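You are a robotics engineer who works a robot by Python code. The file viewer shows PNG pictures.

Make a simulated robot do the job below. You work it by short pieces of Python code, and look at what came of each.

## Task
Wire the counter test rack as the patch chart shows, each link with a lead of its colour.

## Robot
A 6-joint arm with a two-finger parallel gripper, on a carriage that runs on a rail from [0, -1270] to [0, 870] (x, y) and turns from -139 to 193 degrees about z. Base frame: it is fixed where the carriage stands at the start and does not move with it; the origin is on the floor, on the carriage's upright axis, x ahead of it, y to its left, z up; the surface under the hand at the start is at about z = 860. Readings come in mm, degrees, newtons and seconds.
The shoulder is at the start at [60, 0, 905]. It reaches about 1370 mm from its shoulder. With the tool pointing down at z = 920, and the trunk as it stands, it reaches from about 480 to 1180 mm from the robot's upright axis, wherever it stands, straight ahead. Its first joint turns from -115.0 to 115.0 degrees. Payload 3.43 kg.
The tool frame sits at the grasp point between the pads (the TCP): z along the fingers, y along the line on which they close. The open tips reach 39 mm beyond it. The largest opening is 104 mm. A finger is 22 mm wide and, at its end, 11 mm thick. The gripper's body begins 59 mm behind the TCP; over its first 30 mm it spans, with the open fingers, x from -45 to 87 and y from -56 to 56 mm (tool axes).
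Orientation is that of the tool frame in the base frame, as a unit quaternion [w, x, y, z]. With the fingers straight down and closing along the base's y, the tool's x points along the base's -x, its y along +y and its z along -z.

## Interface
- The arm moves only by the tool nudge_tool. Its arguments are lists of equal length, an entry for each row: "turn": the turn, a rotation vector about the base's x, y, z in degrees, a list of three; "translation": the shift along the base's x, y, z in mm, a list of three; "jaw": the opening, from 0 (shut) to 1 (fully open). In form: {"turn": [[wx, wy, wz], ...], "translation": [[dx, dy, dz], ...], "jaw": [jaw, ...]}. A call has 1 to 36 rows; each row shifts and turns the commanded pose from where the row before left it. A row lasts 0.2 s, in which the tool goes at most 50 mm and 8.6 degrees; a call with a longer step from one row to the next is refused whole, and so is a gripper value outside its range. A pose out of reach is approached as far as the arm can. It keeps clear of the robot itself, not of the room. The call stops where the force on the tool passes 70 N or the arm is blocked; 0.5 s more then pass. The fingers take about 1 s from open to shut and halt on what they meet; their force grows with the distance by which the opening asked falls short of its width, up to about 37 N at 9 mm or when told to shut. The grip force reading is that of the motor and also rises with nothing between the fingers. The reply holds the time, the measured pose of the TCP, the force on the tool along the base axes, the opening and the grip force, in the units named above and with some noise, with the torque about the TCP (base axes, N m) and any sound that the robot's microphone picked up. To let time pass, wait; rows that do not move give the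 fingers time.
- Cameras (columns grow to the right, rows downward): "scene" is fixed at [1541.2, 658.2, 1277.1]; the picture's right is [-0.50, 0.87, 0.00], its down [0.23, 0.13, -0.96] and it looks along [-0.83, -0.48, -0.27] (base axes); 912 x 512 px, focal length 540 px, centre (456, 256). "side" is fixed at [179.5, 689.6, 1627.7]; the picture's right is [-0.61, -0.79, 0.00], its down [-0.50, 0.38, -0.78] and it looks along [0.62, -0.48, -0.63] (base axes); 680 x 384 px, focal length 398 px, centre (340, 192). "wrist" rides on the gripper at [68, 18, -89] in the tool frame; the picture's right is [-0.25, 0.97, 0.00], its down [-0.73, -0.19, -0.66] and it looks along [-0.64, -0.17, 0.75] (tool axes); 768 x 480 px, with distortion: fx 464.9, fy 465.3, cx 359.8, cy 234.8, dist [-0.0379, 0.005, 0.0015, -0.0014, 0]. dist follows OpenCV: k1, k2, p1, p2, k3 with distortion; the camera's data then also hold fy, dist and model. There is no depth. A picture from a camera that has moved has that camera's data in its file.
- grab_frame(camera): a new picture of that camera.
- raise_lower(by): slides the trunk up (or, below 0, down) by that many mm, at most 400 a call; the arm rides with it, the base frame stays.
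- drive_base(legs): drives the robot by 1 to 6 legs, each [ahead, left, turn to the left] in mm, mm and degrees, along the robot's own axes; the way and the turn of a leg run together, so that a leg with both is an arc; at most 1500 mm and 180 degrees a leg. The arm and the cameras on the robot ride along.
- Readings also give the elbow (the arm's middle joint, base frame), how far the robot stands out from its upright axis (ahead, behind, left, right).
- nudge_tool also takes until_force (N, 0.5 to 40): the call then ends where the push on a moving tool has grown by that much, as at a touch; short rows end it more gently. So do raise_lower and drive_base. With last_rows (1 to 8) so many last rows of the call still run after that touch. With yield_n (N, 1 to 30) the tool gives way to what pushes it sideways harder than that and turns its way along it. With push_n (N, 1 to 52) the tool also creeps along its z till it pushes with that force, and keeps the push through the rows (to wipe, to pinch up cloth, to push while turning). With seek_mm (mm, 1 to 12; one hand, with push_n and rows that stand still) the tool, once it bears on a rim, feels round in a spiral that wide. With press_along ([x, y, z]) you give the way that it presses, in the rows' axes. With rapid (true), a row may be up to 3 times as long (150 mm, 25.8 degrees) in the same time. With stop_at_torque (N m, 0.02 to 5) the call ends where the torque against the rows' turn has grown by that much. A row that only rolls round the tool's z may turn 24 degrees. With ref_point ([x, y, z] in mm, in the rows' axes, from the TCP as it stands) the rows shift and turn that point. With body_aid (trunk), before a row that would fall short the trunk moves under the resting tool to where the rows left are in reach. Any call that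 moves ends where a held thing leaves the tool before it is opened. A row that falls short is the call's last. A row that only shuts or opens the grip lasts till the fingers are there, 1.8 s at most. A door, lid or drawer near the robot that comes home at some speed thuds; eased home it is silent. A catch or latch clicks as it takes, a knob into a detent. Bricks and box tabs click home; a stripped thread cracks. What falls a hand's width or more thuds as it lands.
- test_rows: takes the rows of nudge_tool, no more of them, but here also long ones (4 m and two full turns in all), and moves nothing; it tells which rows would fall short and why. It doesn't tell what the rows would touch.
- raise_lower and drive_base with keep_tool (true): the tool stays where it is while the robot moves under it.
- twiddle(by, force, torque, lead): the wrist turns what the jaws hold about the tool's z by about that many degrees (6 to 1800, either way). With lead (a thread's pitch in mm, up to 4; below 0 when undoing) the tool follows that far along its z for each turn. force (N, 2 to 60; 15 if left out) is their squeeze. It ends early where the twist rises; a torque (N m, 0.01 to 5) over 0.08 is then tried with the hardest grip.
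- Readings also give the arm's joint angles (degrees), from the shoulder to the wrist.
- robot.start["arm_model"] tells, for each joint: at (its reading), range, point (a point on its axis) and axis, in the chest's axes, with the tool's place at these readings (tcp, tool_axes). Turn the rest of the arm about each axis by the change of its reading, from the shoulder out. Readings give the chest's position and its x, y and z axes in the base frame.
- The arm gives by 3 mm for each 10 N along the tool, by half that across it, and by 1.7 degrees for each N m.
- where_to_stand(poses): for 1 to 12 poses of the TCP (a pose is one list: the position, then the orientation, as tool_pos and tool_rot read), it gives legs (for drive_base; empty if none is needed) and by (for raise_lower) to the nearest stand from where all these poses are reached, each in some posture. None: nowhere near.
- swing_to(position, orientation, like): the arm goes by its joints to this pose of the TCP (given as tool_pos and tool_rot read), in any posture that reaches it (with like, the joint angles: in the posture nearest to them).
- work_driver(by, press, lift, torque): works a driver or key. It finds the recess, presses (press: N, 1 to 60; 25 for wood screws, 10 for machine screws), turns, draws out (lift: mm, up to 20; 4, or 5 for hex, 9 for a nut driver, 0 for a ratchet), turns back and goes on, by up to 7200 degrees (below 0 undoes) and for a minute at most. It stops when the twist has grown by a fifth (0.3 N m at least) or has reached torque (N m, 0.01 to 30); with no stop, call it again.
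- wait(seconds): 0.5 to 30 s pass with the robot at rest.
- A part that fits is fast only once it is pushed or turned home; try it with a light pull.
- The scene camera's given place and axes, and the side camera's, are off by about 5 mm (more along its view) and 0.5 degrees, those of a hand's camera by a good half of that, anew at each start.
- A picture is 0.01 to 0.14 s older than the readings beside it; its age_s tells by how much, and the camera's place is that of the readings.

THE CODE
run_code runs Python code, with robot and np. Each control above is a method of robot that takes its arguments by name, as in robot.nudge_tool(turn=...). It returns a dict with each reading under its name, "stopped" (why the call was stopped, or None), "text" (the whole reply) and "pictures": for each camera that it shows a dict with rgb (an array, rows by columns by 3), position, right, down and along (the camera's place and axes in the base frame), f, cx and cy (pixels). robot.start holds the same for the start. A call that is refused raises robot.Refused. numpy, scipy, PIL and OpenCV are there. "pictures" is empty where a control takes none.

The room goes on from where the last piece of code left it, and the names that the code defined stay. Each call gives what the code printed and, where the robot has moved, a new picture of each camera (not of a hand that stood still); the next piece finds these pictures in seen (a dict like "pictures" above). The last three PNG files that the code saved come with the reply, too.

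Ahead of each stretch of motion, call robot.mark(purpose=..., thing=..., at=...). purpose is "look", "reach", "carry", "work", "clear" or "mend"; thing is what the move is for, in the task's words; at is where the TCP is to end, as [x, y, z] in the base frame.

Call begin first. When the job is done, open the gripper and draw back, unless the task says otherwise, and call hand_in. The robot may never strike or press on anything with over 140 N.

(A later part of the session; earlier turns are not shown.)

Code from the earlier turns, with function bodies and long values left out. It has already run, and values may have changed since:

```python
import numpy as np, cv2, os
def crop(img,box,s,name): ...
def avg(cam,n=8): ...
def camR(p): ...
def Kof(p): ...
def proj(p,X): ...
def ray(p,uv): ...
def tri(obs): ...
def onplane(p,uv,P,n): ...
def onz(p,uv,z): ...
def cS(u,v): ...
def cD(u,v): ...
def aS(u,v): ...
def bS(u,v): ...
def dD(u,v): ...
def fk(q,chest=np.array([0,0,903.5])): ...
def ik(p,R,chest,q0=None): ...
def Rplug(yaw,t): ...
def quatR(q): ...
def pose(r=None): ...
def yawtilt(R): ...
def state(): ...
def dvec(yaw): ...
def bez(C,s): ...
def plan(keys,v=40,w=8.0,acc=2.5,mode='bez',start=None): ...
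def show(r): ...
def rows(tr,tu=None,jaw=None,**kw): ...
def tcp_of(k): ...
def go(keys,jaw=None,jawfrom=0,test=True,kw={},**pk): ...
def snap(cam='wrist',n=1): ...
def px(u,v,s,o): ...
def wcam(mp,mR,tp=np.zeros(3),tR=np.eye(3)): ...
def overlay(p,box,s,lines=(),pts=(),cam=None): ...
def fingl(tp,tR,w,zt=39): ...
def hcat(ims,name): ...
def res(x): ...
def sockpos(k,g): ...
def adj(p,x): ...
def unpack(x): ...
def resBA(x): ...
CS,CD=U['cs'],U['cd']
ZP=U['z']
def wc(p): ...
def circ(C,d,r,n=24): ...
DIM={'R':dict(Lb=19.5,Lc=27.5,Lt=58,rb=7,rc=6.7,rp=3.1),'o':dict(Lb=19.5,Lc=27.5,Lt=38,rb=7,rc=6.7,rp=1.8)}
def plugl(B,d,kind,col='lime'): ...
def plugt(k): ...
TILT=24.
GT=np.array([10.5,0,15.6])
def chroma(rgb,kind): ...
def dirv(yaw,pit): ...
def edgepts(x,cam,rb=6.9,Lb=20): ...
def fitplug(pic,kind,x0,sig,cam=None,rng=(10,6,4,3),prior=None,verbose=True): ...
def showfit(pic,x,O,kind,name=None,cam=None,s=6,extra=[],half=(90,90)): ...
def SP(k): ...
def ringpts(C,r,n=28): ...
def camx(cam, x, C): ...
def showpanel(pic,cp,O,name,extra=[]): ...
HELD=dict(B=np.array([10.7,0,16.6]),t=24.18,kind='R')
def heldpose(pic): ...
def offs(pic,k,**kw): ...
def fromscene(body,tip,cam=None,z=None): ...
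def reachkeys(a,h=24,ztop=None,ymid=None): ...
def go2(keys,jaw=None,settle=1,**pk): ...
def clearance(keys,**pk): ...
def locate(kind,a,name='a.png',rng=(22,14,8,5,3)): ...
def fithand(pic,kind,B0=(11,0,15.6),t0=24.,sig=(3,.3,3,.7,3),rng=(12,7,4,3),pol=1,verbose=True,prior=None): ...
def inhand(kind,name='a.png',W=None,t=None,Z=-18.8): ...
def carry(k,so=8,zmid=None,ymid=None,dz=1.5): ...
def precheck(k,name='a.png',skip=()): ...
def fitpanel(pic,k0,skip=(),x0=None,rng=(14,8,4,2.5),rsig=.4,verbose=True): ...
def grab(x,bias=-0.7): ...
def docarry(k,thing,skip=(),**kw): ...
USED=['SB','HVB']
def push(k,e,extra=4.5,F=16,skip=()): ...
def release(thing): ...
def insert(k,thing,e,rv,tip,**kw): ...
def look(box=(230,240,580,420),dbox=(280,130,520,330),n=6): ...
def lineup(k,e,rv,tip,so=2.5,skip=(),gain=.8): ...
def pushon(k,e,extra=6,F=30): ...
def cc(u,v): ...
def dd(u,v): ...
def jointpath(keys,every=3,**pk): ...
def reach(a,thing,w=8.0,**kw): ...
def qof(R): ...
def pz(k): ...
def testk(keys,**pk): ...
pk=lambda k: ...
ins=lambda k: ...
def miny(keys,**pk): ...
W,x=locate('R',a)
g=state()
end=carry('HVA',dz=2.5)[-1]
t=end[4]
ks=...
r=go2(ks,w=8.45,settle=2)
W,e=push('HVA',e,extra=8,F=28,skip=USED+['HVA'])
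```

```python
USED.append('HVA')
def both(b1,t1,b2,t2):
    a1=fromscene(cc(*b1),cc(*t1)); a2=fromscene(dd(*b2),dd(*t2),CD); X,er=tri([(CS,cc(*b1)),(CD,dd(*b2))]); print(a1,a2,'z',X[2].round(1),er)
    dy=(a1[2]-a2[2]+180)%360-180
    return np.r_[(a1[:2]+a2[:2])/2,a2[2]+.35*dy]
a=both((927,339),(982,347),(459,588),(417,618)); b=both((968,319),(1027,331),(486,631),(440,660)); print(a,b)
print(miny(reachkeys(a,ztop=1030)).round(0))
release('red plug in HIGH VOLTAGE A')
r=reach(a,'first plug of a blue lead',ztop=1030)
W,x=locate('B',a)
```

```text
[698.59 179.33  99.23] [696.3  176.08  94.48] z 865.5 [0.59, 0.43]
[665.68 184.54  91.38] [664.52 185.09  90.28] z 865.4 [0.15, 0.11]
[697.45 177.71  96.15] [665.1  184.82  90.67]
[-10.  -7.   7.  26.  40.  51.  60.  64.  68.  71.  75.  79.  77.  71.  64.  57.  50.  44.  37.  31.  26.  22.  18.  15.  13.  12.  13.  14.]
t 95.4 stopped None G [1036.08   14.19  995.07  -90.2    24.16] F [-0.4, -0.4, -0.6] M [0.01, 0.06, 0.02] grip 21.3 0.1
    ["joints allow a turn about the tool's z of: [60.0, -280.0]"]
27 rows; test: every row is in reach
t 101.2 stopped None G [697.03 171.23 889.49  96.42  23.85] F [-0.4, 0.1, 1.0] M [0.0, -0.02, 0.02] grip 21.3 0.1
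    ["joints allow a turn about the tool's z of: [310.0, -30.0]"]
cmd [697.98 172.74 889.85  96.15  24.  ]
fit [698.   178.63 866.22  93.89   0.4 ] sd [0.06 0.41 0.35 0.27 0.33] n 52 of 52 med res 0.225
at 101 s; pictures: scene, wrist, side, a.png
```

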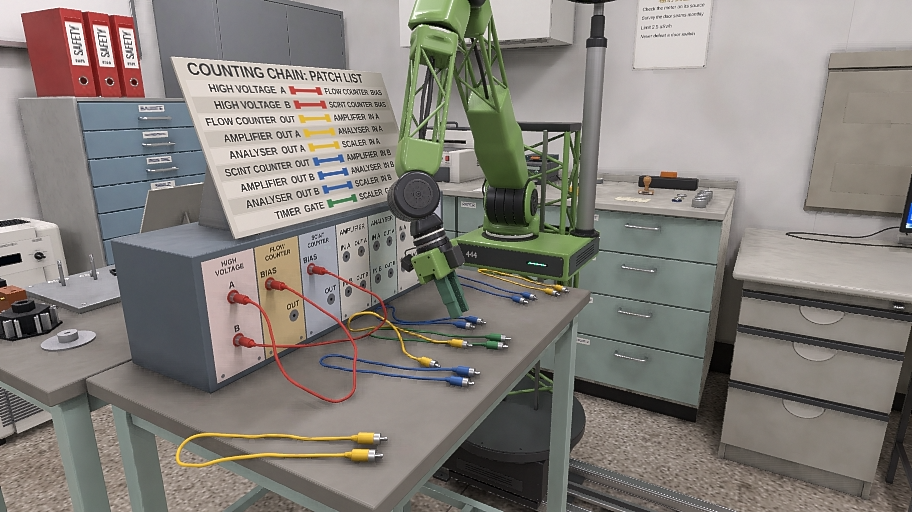

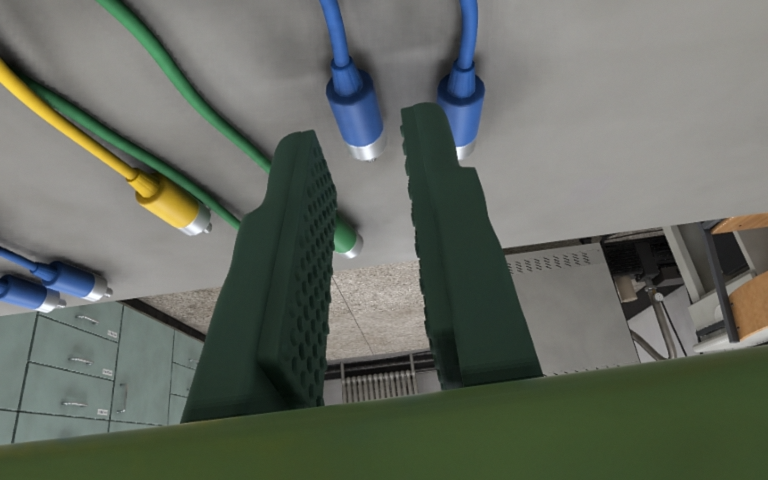

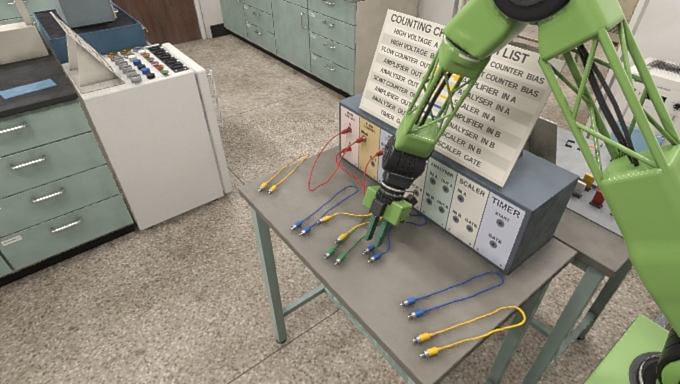

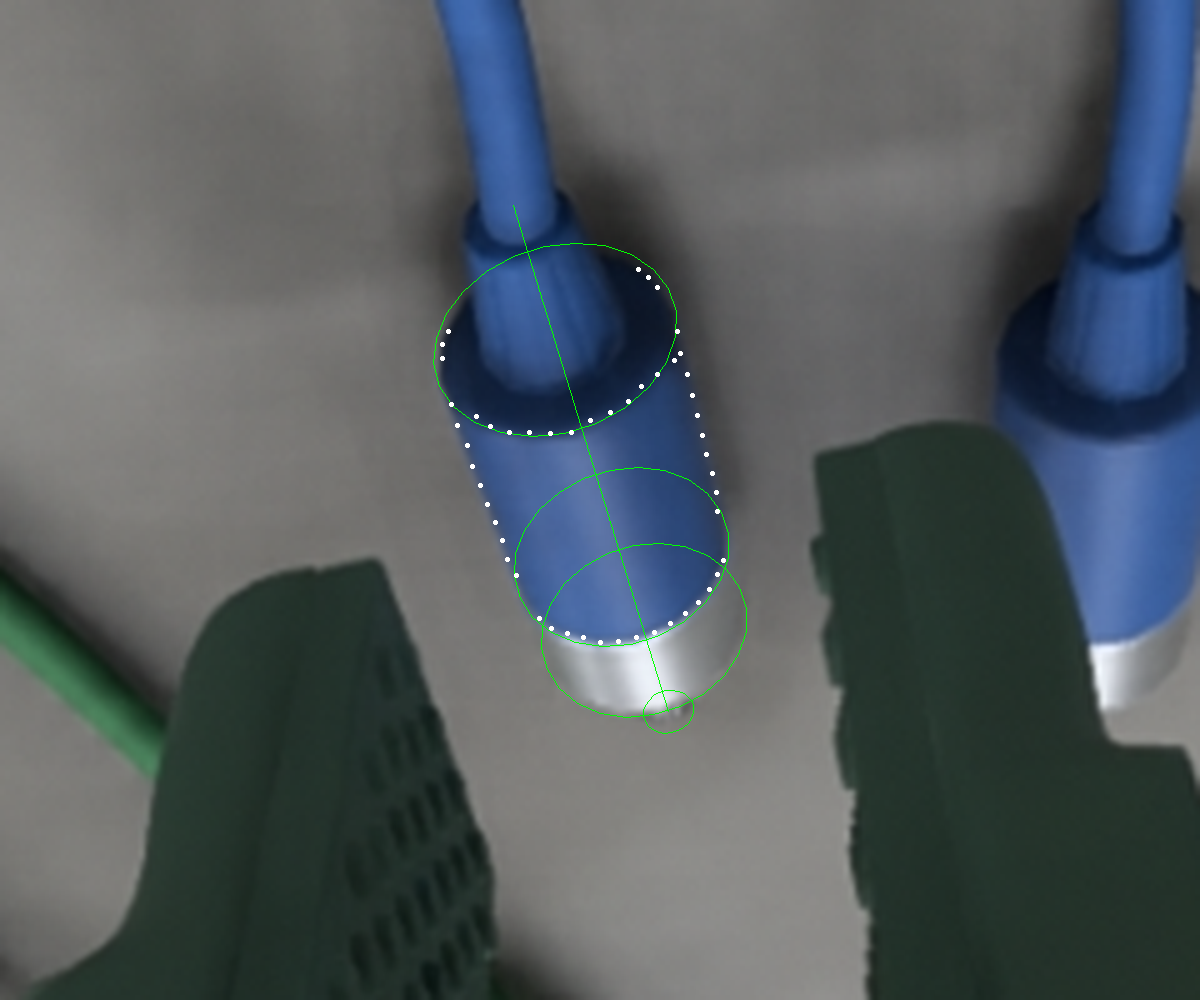

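```python
r=grab(x); W=inhand('B'); print(HELD['B'],HELD['t'],HELD['d'])
```

```text
t 104.8 stopped None G [698.29 179.17 866.78  93.66  24.02] F [-0.6, 1.6, 2.1] M [0.04, 0.02, 0.02] grip 14.0 36.7
    ["joints allow a turn about the tool's z of: [310.0, -30.0]", 'a touch in row 9; it went on from row 11']
hand fit: lat -0.13 d -4.46 Z -18.47 yaw 0.38 t 23.83 sd [0.17 0.67 0.67 0.41 1.1 ] n 24 res 0.27
hand fit: lat -0.04 d -3.86 Z -18.95 yaw 0.12 t 24.09 sd [0.06 0.24 0.16 0.27 0.2 ] n 24 res 0.39
[11.06  0.05 15.83] 24.090753597208916 -3.6625811452557206
at 105 s; pictures: scene, wrist, side, a.png
```

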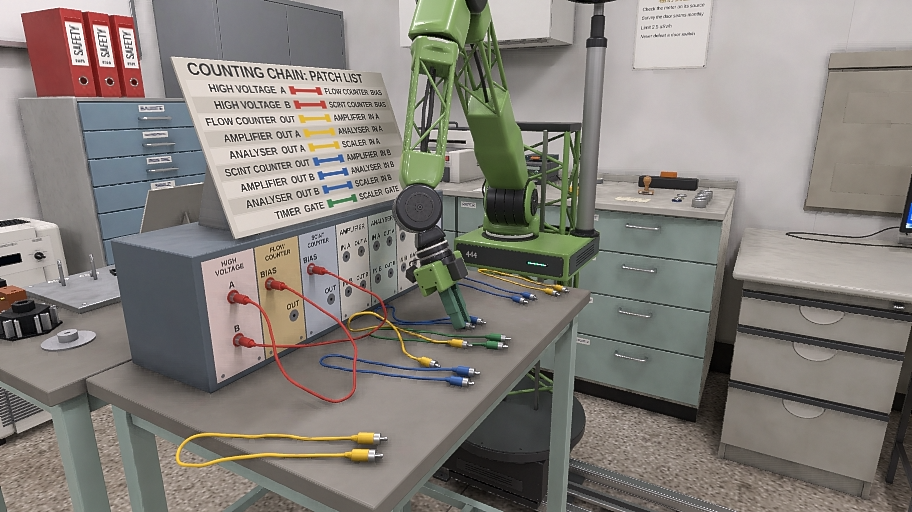

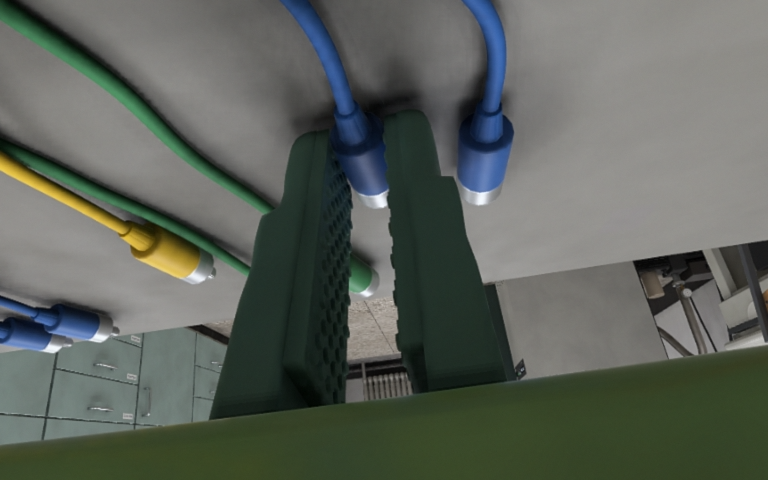

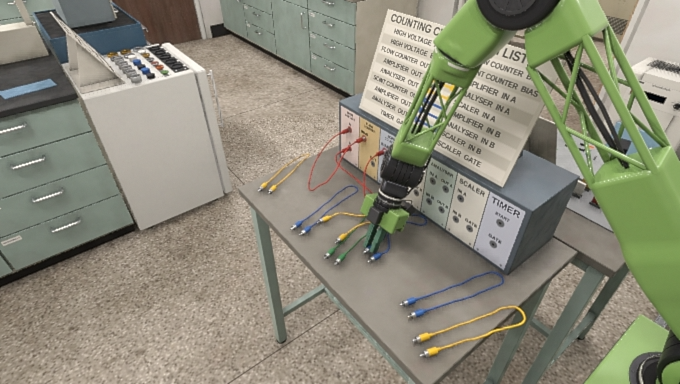

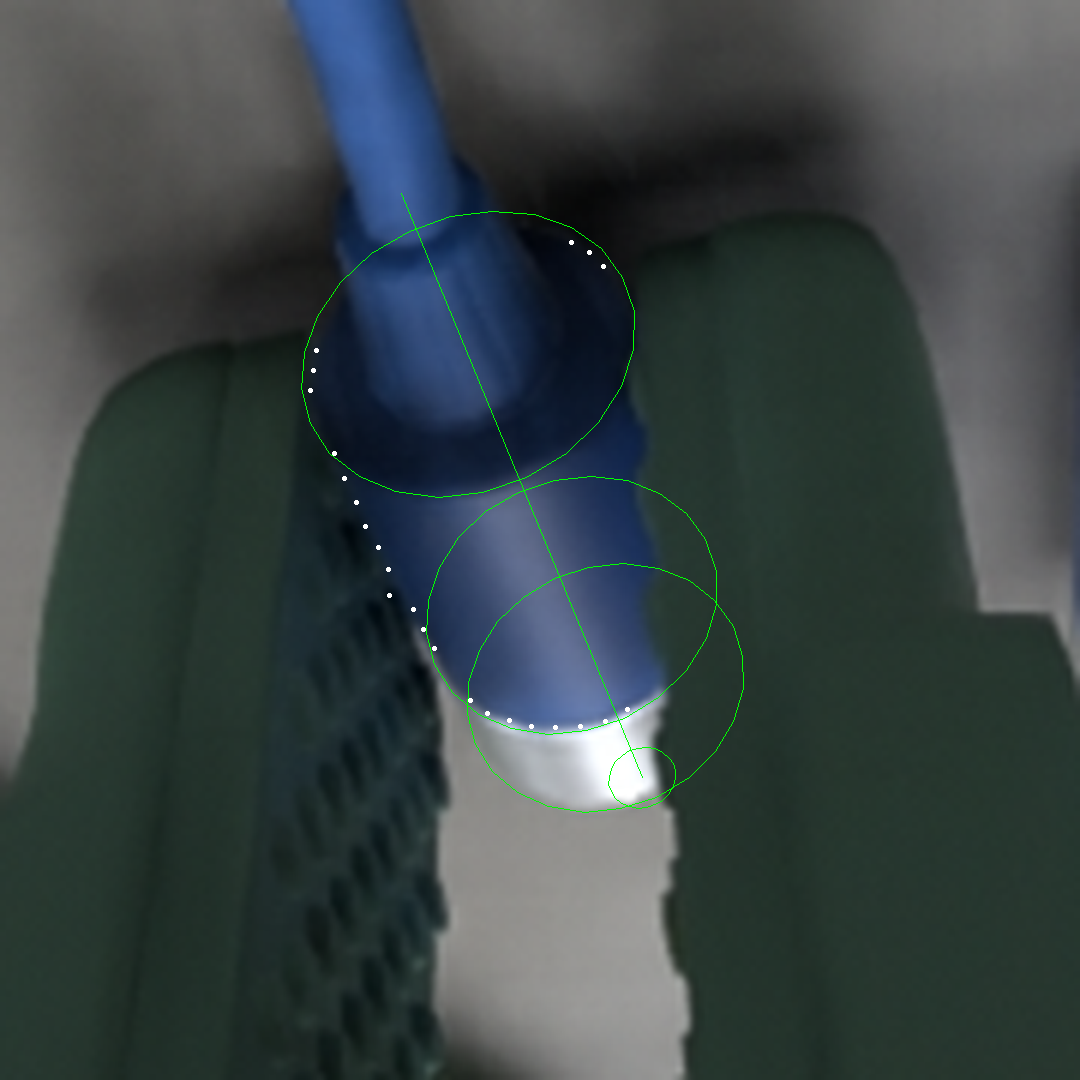

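```python
print(miny(carry('NIB',zmid=990,ymid=180)).round(0))
W,e,rv,tip=docarry('NIB','blue plug to ANALYSER IN B',zmid=990,ymid=180,skip=USED)
```

```text
[20. 20. 20. 21. 22. 25. 28. 33. 38. 44. 50. 57. 64. 71. 78. 83. 80. 77. 74. 72. 69. 64. 55. 44. 31. 16.  9.]
26 rows; test: would fall short: row 12, 13, 14, 15, 16, 17, 18, 19, 20, 21, 22 (row 12: the arm can't take that pose from this posture; short by 4.0 mm and 6.0 degrees; another posture of the arm reaches the last pose; with body_aid the robot looks for a place from which the rows are in reach)
cmd [689.61  31.7  926.62 -90.    24.09]
Traceback (most recent call last):
  File "code34", line 5, in docarry
    return precheck(k,skip=skip)
  File "code28", line 21, in precheck
    W=snap('wrist',2); e,rv,tip=offs(W,k,skip=skip); B,d=heldpose(W); xp=W['pan'][0]; kind=HELD['kind']
                                ~~~~^^^^^^^^^^^^^^^
  File "code20", line 7, in offs
    xp,cp,O=fitpanel(pic,k,**kw); B,d=heldpose(pic); L=DIM['R' if HELD['kind']=='R' else 'o']['Lt']
            ~~~~~~~~^^^^^^^^^^^^
  File "code30", line 26, in fitpanel
    A,O,Nn=map(np.concatenate,(A,O,Nn)); K=np.array(K)
    ^^^^^^
ValueError: need at least one array to concatenate
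at 105 s; pictures: scene, wrist, side
```

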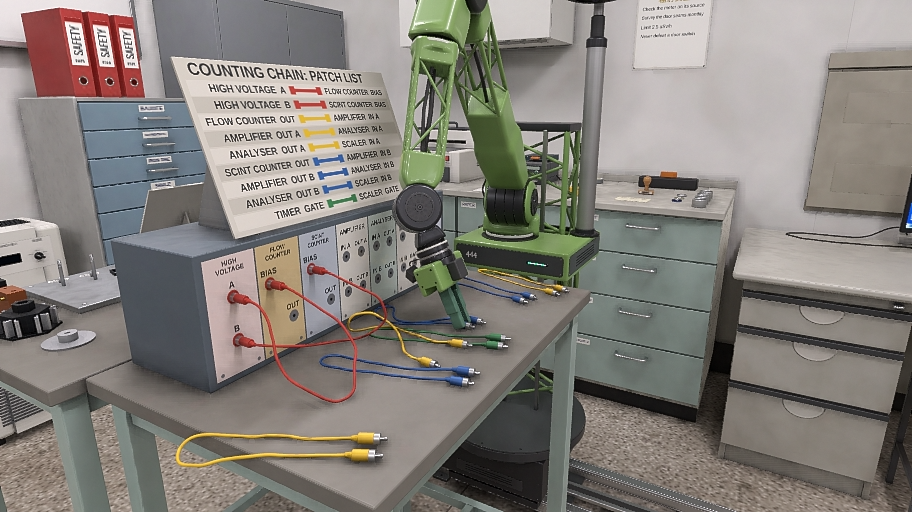

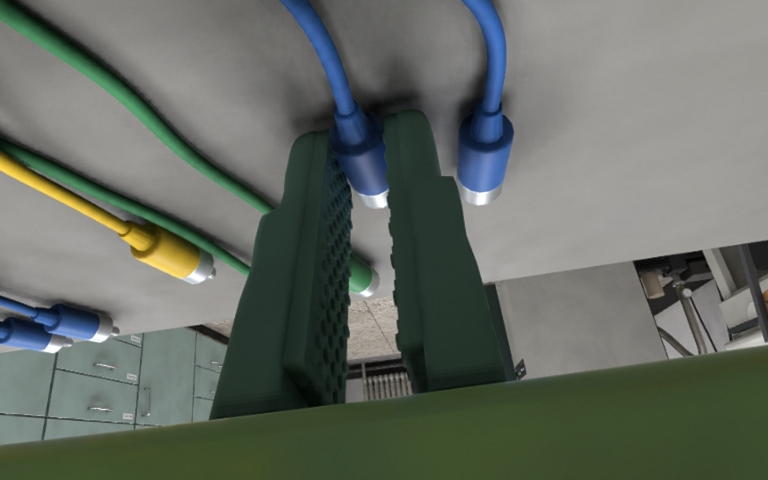

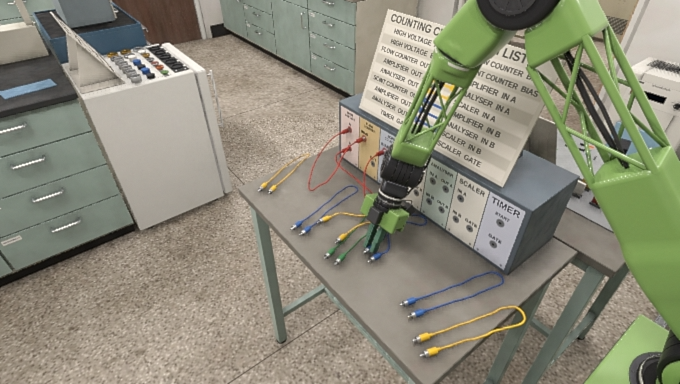

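```python
jointpath(carry('NIB',zmid=990,ymid=180),every=2)
def carry(k,so=9,zmid=None,ymid=None,dz=2.5,tm=None,xmid=None):
    g=state(); s_=SP(k); L=DIM['R' if HELD['kind']=='R' else 'o']['Lt']; t=HELD['t']
    o=Rplug(-90,t)@(HELD['B']-GT)
    e=np.r_[np.array([s_[0],s_[1]+L+so,s_[2]+dz])-o,-90,t]
    zm=zmid or max(s_[2]+35,1000); ym=ymid or max((g[1]+e[1])/2+50,170); tm=t if tm is None else tm
    return [np.r_[g[0],g[1],g[2]+.75*(zm-g[2]),g[3]-.05*(g[3]+90),g[4]],np.r_[(g[0]+e[0])/2 if xmid is None else xmid,ym,zm+20,(g[3]-90)/2,tm],np.r_[e[0],e[1]+55,e[2]+12,-90,t],e]
def docarry(k,thing,skip=(),w=8.0,**kw):
    ks=carry(k,**kw); robot.mark(purpose='carry',thing=thing,at=tcp_of(ks[-1])); r=go2(ks,settle=2,w=w); print('cmd',ks[-1])
    assert r is not None
    return precheck(k,skip=skip)
ks=carry('NIB',zmid=990,ymid=180,tm=-25); jointpath(ks,every=2); print(miny(ks).round(0)); print(testk(ks))
```

```text
0 [698. 179. 867.] 94.0 [  -8.   38.  124.   58.   28. -140.] 0.0 wrist [ 704.   95. 1081.]
2 [698. 179. 894.] 88.0 [  -9.   36.  124.   59.   28. -134.] 0.0 wrist [ 696.   95. 1108.]
4 [697. 177. 926.] 72.0 [  -9.   32.  126.   65.   24. -125.] 0.0 wrist [ 672.   97. 1140.]
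6 [697. 173. 944.] 57.0 [ -10.   30.  128.   74.   18. -118.] 0.0 wrist [ 651.  103. 1158.]
8 [696. 168. 954.] 41.0 [ -11.   28.  130.   86.   12. -114.] 0.0 wrist [ 633.  113. 1168.]
10 [695. 161. 961.] 25.0 [ -13.   27.  131.  107.    5. -118.] 0.0 wrist [ 619.  125. 1175.]
12 [694. 153. 964.] 10.0 [-14.  27. 131.  45.  -3. -41.] 0.0 wrist [ 612.  139. 1178.]
14 [694. 143. 965.] -6.0 [-16.  27. 131.  89.  -9. -69.] 0.0 wrist [ 610.  153. 1179.]
16 [693. 132. 964.] -22.0 [-16.  27. 130. 103. -15. -68.] 0.0 wrist [ 615.  164. 1178.]
18 [692. 119. 960.] -38.0 [-17.  28. 129. 113. -21. -63.] 0.0 wrist [ 626.  170. 1174.]
20 [691. 103. 955.] -53.0 [-16.  29. 127. 122. -27. -57.] 0.0 wrist [ 641.  171. 1169.]
22 [691.  84. 946.] -69.0 [-15.  31. 125. 129. -32. -50.] 0.0 wrist [ 661.  163. 1160.]
24 [690.  56. 934.] -85.0 [-13.  32. 124. 136. -36. -44.] 0.0 wrist [ 682.  140. 1148.]
26 [690.  32. 927.] -90.0 [-10.  33. 124. 137. -36. -41.] 0.0 wrist [ 690.  116. 1141.]
0 [698. 179. 867.] 94.0 [  -8.   38.  124.   58.   28. -140.] 0.0 wrist [ 704.   95. 1081.]
2 [698. 179. 894.] 88.0 [  -9.   36.  124.   56.   27. -131.] 0.0 wrist [ 696.  101. 1110.]
4 [698. 177. 924.] 74.0 [ -11.   32.  124.   47.   22. -106.] 0.0 wrist [ 681.  121. 1147.]
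6 [697. 174. 942.] 59.0 [-13.  31. 124.  31.  19. -75.] 0.0 wrist [ 675.  138. 1168.]
8 [696. 169. 953.] 44.0 [-14.  30. 123.  15.  19. -44.] 0.0 wrist [ 676.  149. 1181.]
10 [695. 163. 960.] 29.0 [-14.  29. 122.   5.  21. -19.] 0.0 wrist [ 679.  154. 1189.]
12 [695. 155. 964.] 13.0 [-14.  29. 122.  -0.  23.   1.] 0.0 wrist [ 681.  152. 1193.]
14 [694. 146. 965.] -2.0 [-13.  29. 122.  -4.  24.  19.] 0.0 wrist [ 682.  146. 1195.]
16 [693. 135. 965.] -18.0 [-13.  29. 123.  -8.  24.  38.] 0.0 wrist [ 679.  140. 1194.]
18 [692. 123. 962.] -33.0 [-12.  29. 123. -14.  23.  59.] 0.0 wrist [ 675.  135. 1190.]
20 [692. 109. 957.] -48.0 [-12.  29. 124. -24.  24.  82.] 0.0 wrist [ 671.  132. 1184.]
22 [691.  92. 950.] -63.0 [-12.  30. 124. -33.  26. 105.] 0.0 wrist [ 670.  133. 1175.]
24 [690.  70. 940.] -78.0 [-12.  31. 124. -39.  31. 125.] 0.0 wrist [ 677.  133. 1161.]
26 [690.  39. 929.] -89.0 [-11.  33. 124. -43.  36. 138.] 0.0 wrist [ 689.  122. 1143.]
27 [690.  32. 927.] -90.0 [-10.  33. 124. -43.  36. 139.] 0.0 wrist [ 690.  116. 1141.]
[20. 21. 26. 36. 46. 55. 63. 69. 74. 77. 79. 78. 77. 75. 71. 68. 65. 62. 60. 58. 56. 53. 48. 43. 38. 30. 16.  9.]
every row is in reach
at 105 s; pictures: scene, wrist, side
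```

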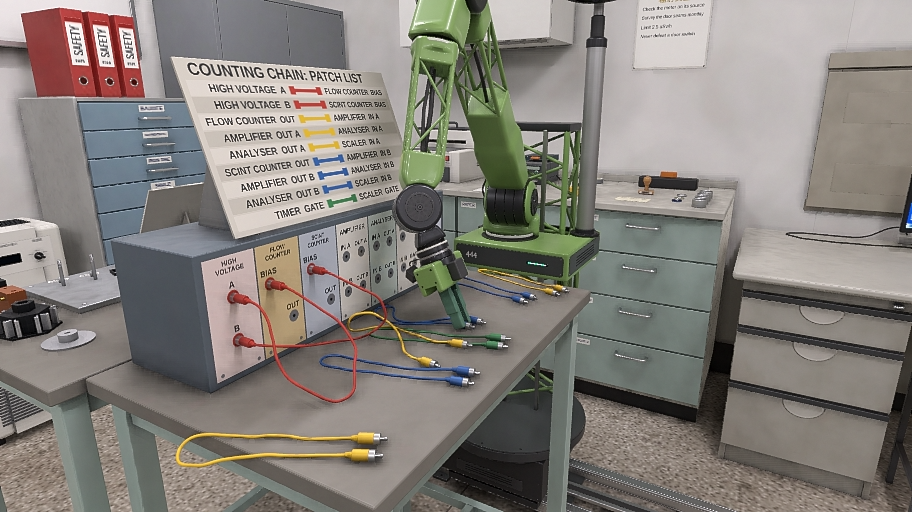

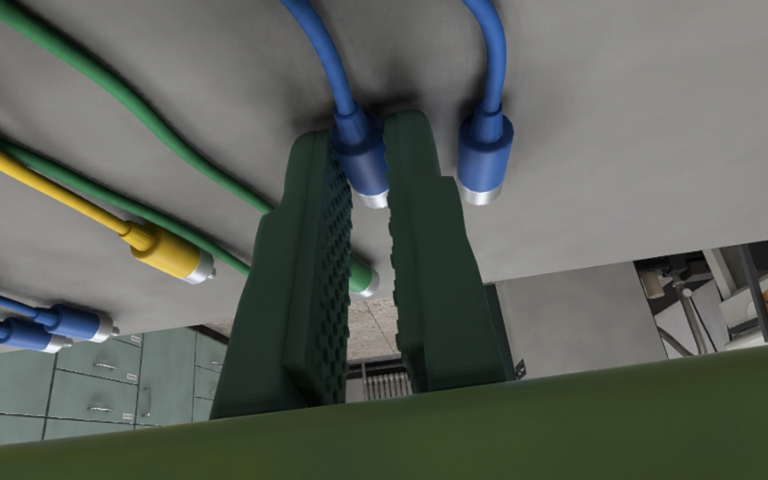

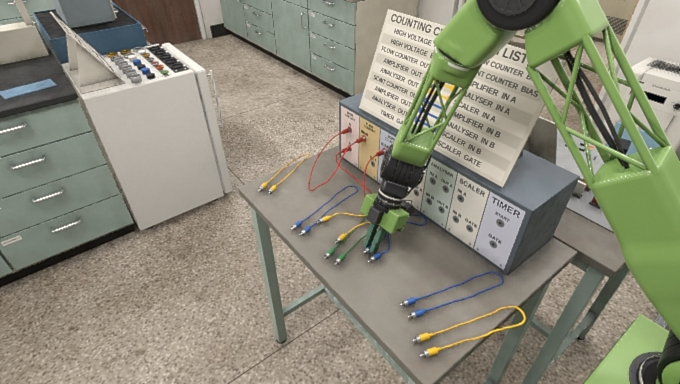

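```python
W,e,rv,tip=docarry('NIB','blue plug to ANALYSER IN B',zmid=990,ymid=180,tm=-25,skip=USED)
```

```text
27 rows; test: every row is in reach
t 110.7 stopped None G [688.13  30.38 926.58 -89.63  23.91] F [0.7, 0.1, -0.6] M [0.0, -0.04, -0.03] grip 14.0 36.2
    ['mean force: [-0.26, -0.14, -0.13]', "joints allow a turn about the tool's z of: [30.0, -310.0]"]
cmd [689.61  31.7  926.62 -90.    24.09]
panel [-1.15 -0.38  2.15  0.02 -0.1  -0.09] sd [0.03 0.03 0.02] AIB:28/0.12 AOB:28/0.13 NIB:9/0.13 NOB:12/0.25 CIB:28/0.13 CG:28/0.13 s2-:14/0.25 s3-:14/0.25 s3+:14/0.19 s4-:14/0.19 s4+:14/0.25 s5-:14/0.13 s5+:14/0.13
tip to socket [ 0.09 -8.06 -0.18] turn [-0.16  0.   -0.46]
cam in tool [ 69.27  18.49 -88.73]
at 111 s; pictures: scene, wrist, side, a.png, b.png
```

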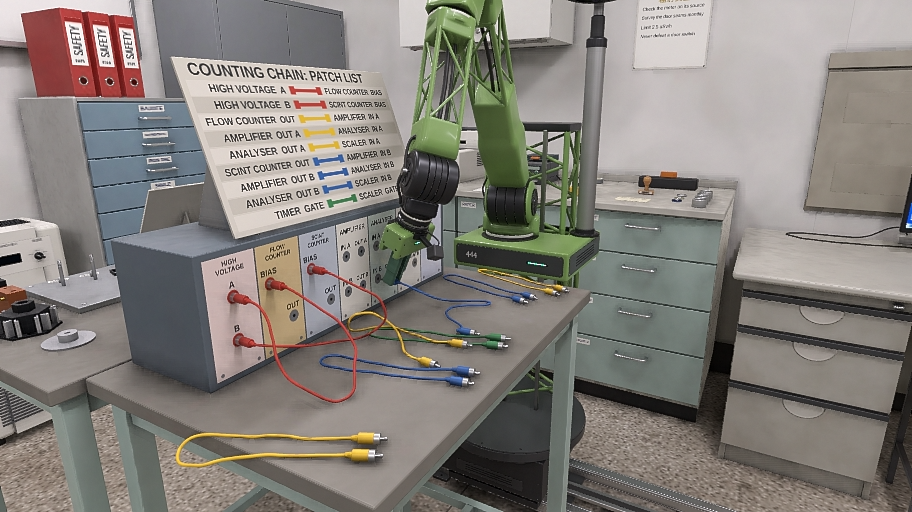

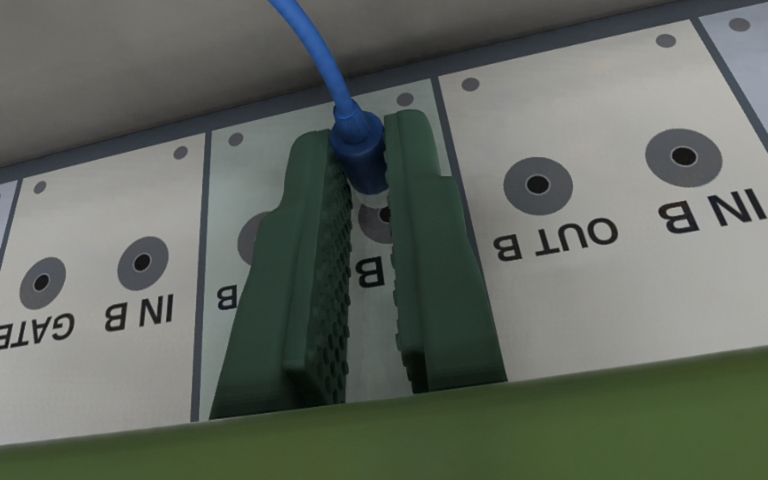

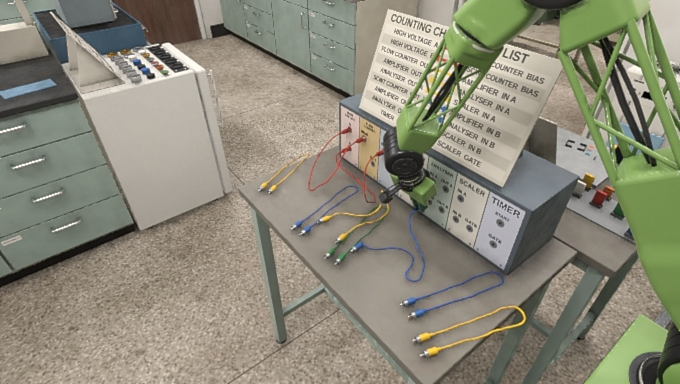

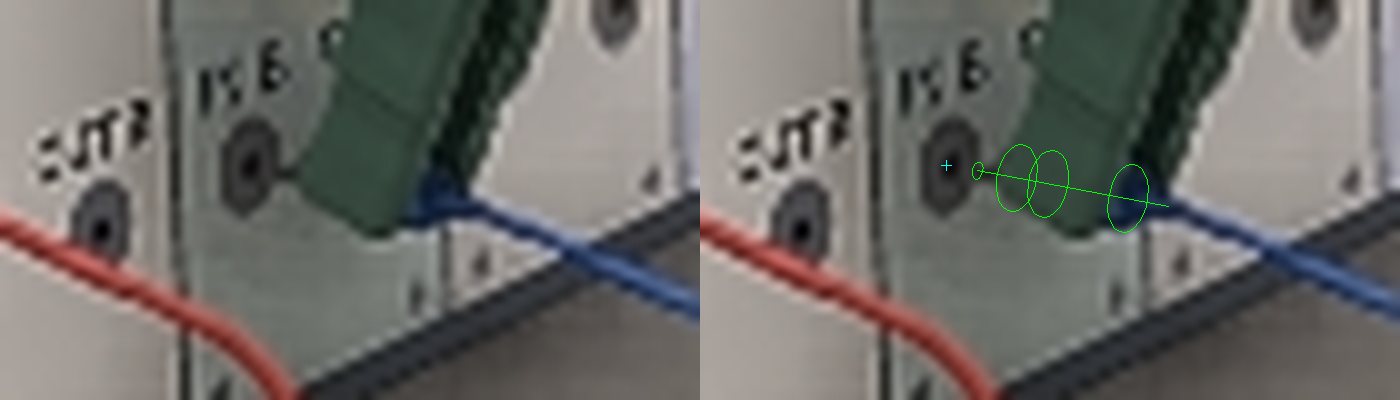

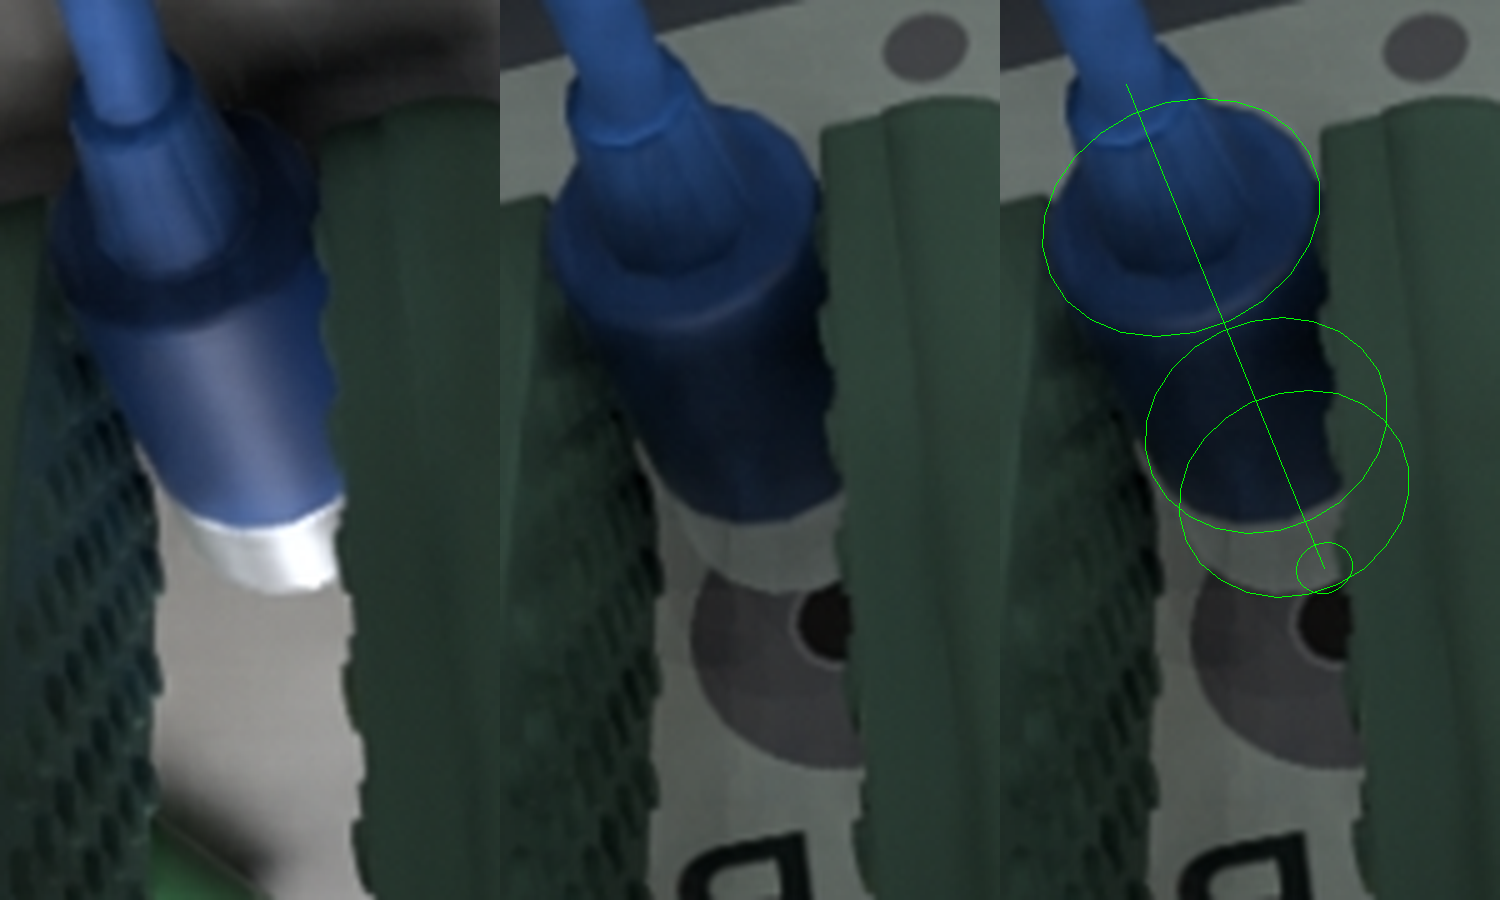

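```python
def insert(k,thing,e,rv,tip,extra=8,F=28,tol=.8):
    L=30 if HELD['kind']=='R' else 10
    robot.mark(purpose='work',thing=thing,at=(pose()[0]+e+[0,-L,0]).round(1).tolist())
    if np.hypot(e[0],e[2])>tol or np.abs(rv).max()>1: W,e,rv,tip=lineup(k,e,rv,tip,so=3.5,skip=USED)
    if np.hypot(e[0],e[2])<1.5: W,e=push(k,e*[.7,1,.7],skip=USED+[k],extra=extra,F=F)
    else: print('NOT CENTRED')
    return W,e,rv,tip
W,e,rv,tip=insert('NIB','blue plug into ANALYSER IN B',e,rv,tip)
S,D=look()
```

```text
t 113.5 stopped stopped in row 10: the force on the tool changed by as much as was asked; the commanded pose now lies on the row's line, as far along as the tool got G [689.48  12.84 927.13 -90.38  23.1 ] F [-2.3, 10.4, -1.0] M [0.2, 0.03, -0.04] grip 14.0 36.8
    ["joints allow a turn about the tool's z of: [30.0, -310.0]", 'heard: snap', "stopped in row 10: the force on the tool changed by as much as was asked; the commanded pose now lies on the row's line, as far along as the tool got"]
panel [-0.4   0.1   2.29 -0.07 -0.02 -0.12] sd [0.03 0.03 0.03] AIB:28/0.19 AOB:28/0.13 NOB:22/0.13 CIB:28/0.13 CG:14/0.06 s3-:14/0.13 s4-:14/0.12 s4+:14/0.25 s5-:10/0.19 s5+:14/0.13
tip to socket [-0.02  9.94 -0.07] turn [-1.06  0.    0.25]
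overshoot None
at 114 s; pictures: scene, wrist, side, b.png, c.png, d.png
```

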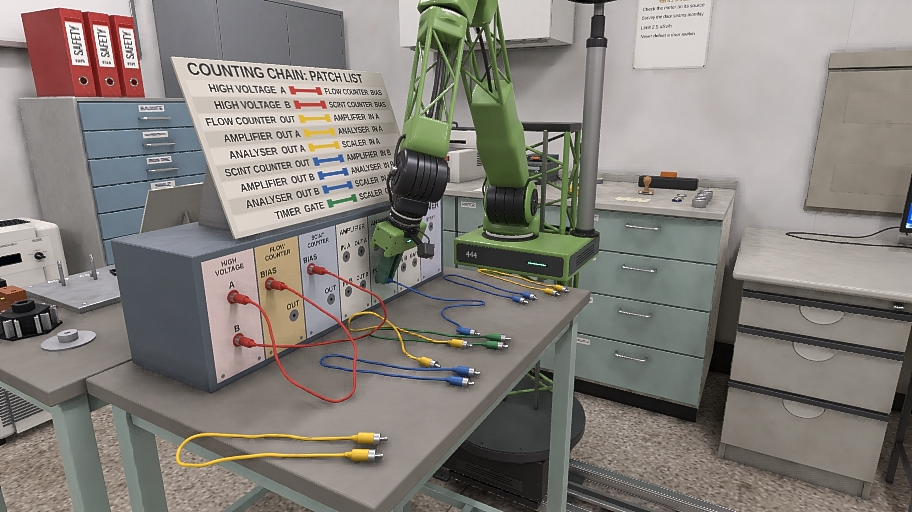

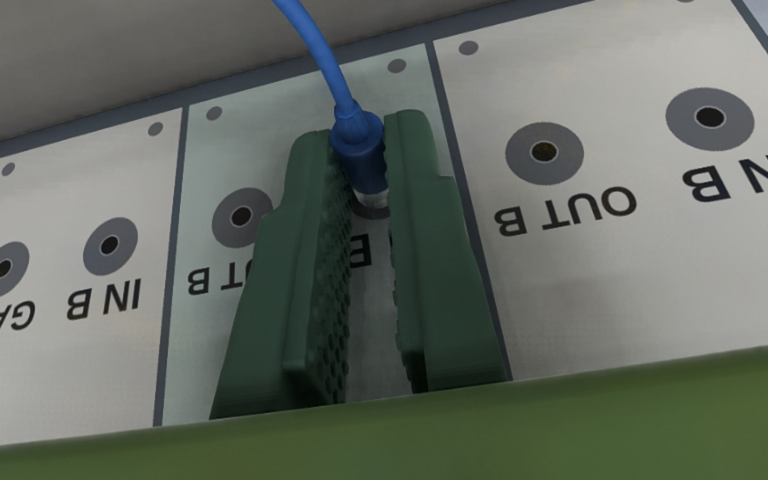

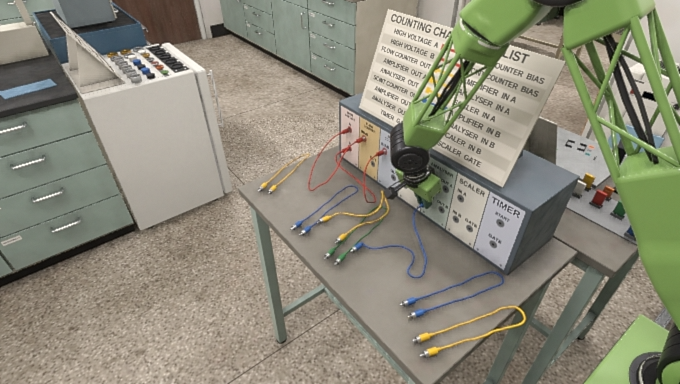

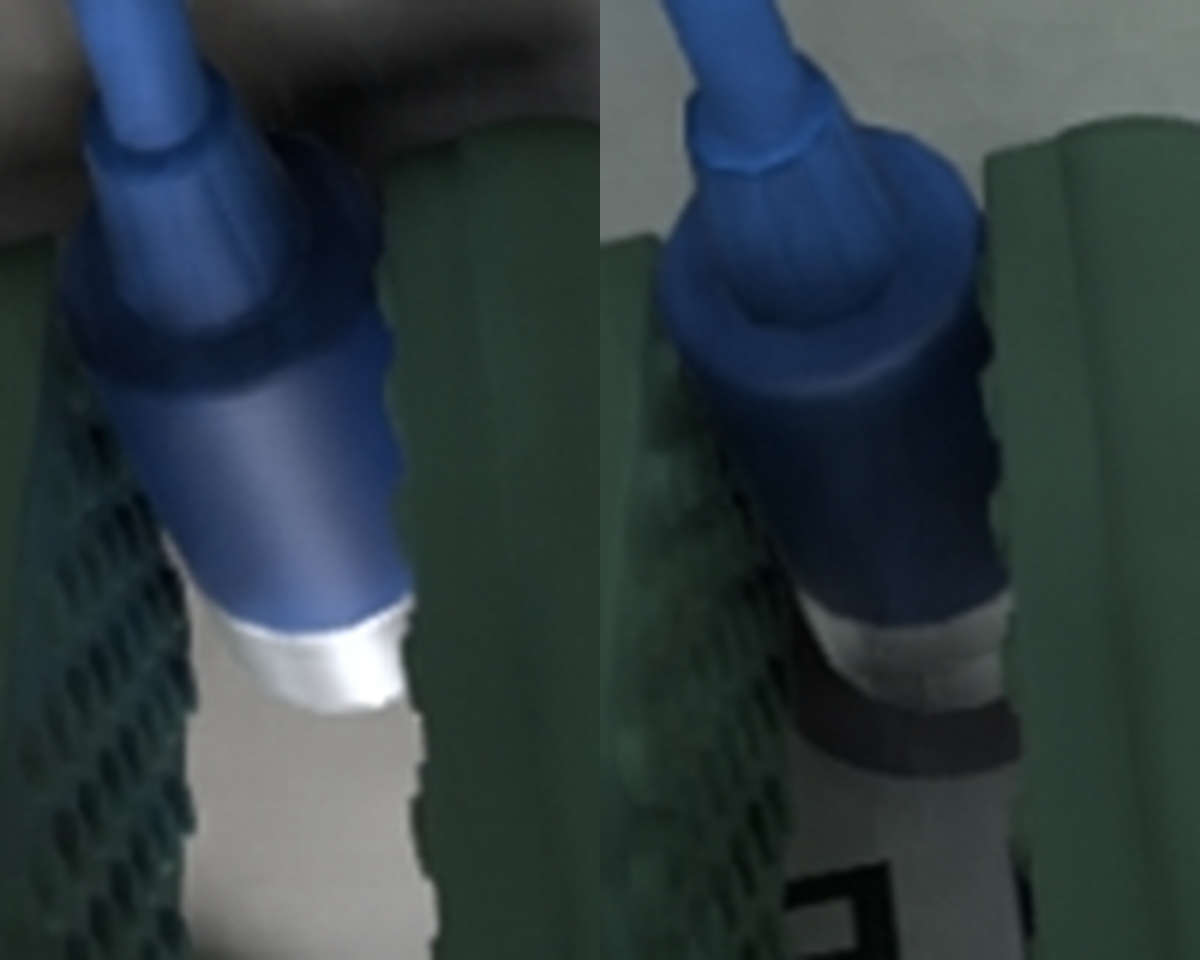

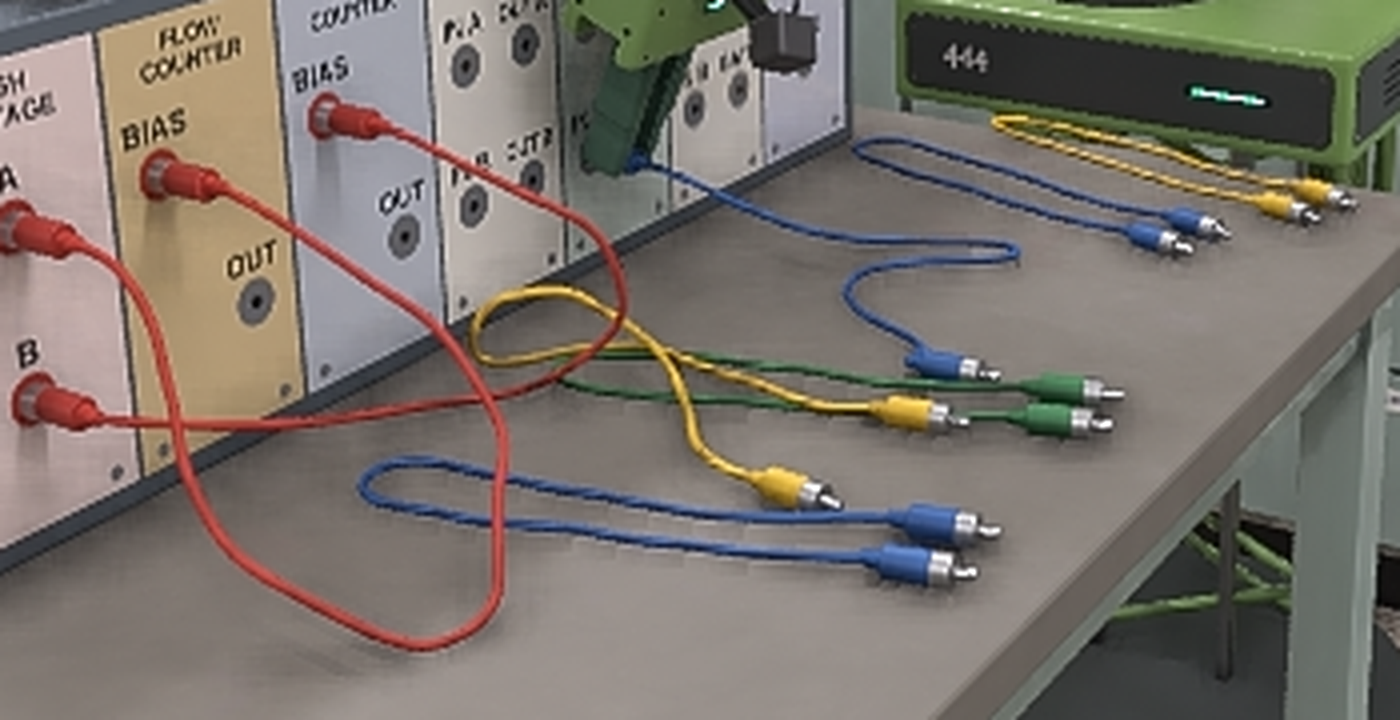

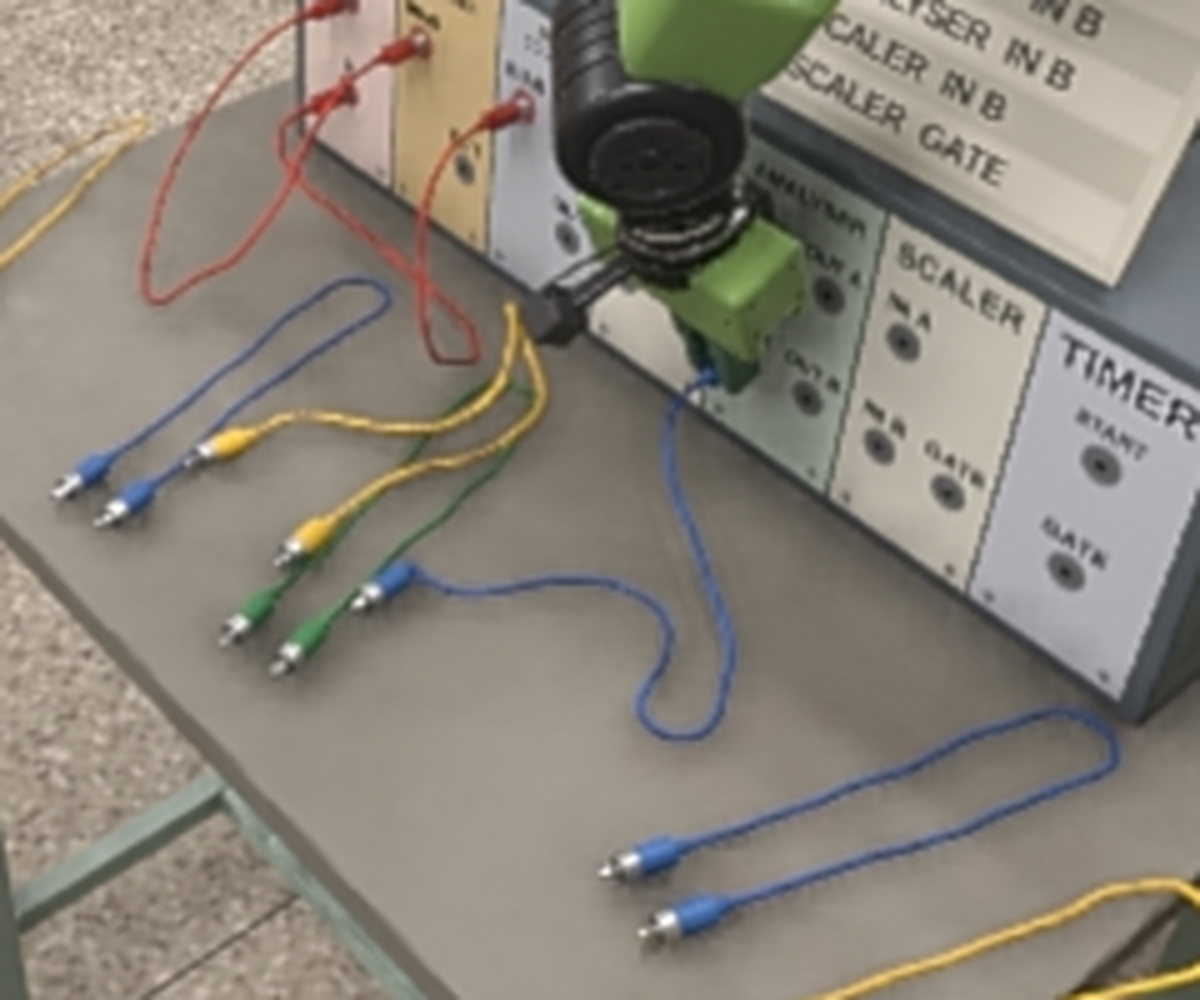

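```python
USED.append('NIB')
a=both((937,364),(1000,376),(396,578),(353,607)); print(a)
for uv in[(330,620),(385,567),(440,520),(500,465)]: print(onz(CD,dd(*uv),861).round(0))
def reachkeys(a,h=24,ztop=None,ymid=None,tm=None):
    g=state(); e=np.r_[a[:2]-5*dvec(a[2])[:2],ZP+h,a[2],TILT]
    zt=ztop or max(g[2]+45,1000); ym=ymid or max(e[1],190); tm=TILT if tm is None else tm
    return [np.r_[g[0],g[1]+20,g[2]+55,g[3],TILT],np.r_[g[0],g[1]+130,zt+25,g[3]+.1*(a[2]-g[3]),tm],np.r_[(g[0]+3*e[0])/4,ym+10,zt+10,a[2]-.2*(a[2]-g[3]),tm],np.r_[e[:2]-10*dvec(a[2])[:2],e[2]+60,a[2],TILT],e]
ks=reachkeys(a,ztop=970,tm=-5); jointpath(ks); print(miny(ks).round(0)); print(testk(ks))
```

```text
[721.19 197.66  94.25] [722.05 197.32  93.69] z 866.2 [0.11, 0.08]
[721.62 197.49  93.89]
[723. 250. 861.]
[735. 204. 861.]
[743. 157. 861.]
[755. 102. 861.]
0 [689.  13. 927.] -90.0 [ -8.  33. 124. -43.  35. 137.] 0.0 wrist [ 689.   93. 1142.]
3 [691.  53. 964.] -80.0 [-10.  29. 123. -34.  32. 120.] 0.0 wrist [ 680.  110. 1186.]
6 [694.  93. 976.] -58.0 [-11.  28. 123. -22.  27.  89.] 0.0 wrist [ 676.  120. 1203.]
9 [698. 121. 978.] -34.0 [-12.  28. 122. -12.  26.  57.] 0.0 wrist [ 682.  132. 1207.]
12 [702. 143. 977.] -11.0 [-13.  28. 121.  -6.  26.  29.] 0.0 wrist [ 689.  145. 1206.]
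15 [706. 160. 972.] 13.0 [-14.  29. 120.  -0.  24.   1.] 0.0 wrist [ 692.  156. 1202.]
18 [711. 173. 965.] 37.0 [-14.  30. 120.   8.  22. -30.] 0.0 wrist [ 692.  159. 1193.]
21 [715. 182. 953.] 60.0 [-13.  31. 121.  24.  22. -69.] 0.0 wrist [ 696.  149. 1179.]
24 [720. 188. 931.] 83.0 [ -11.   33.  120.   42.   27. -110.] 0.0 wrist [ 712.  125. 1152.]
27 [722. 193. 890.] 94.0 [  -9.   38.  120.   52.   31. -132.] 0.0 wrist [ 728.  109. 1104.]
[-10.  -7.   8.  19.  28.  36.  43.  49.  53.  57.  61.  66.  70.  75.  78.  81.  84.  84.  84.  82.  79.  74.  68.  60.  50.  39.  33.  34.]
every row is in reach
at 114 s; pictures: scene, wrist, side
```

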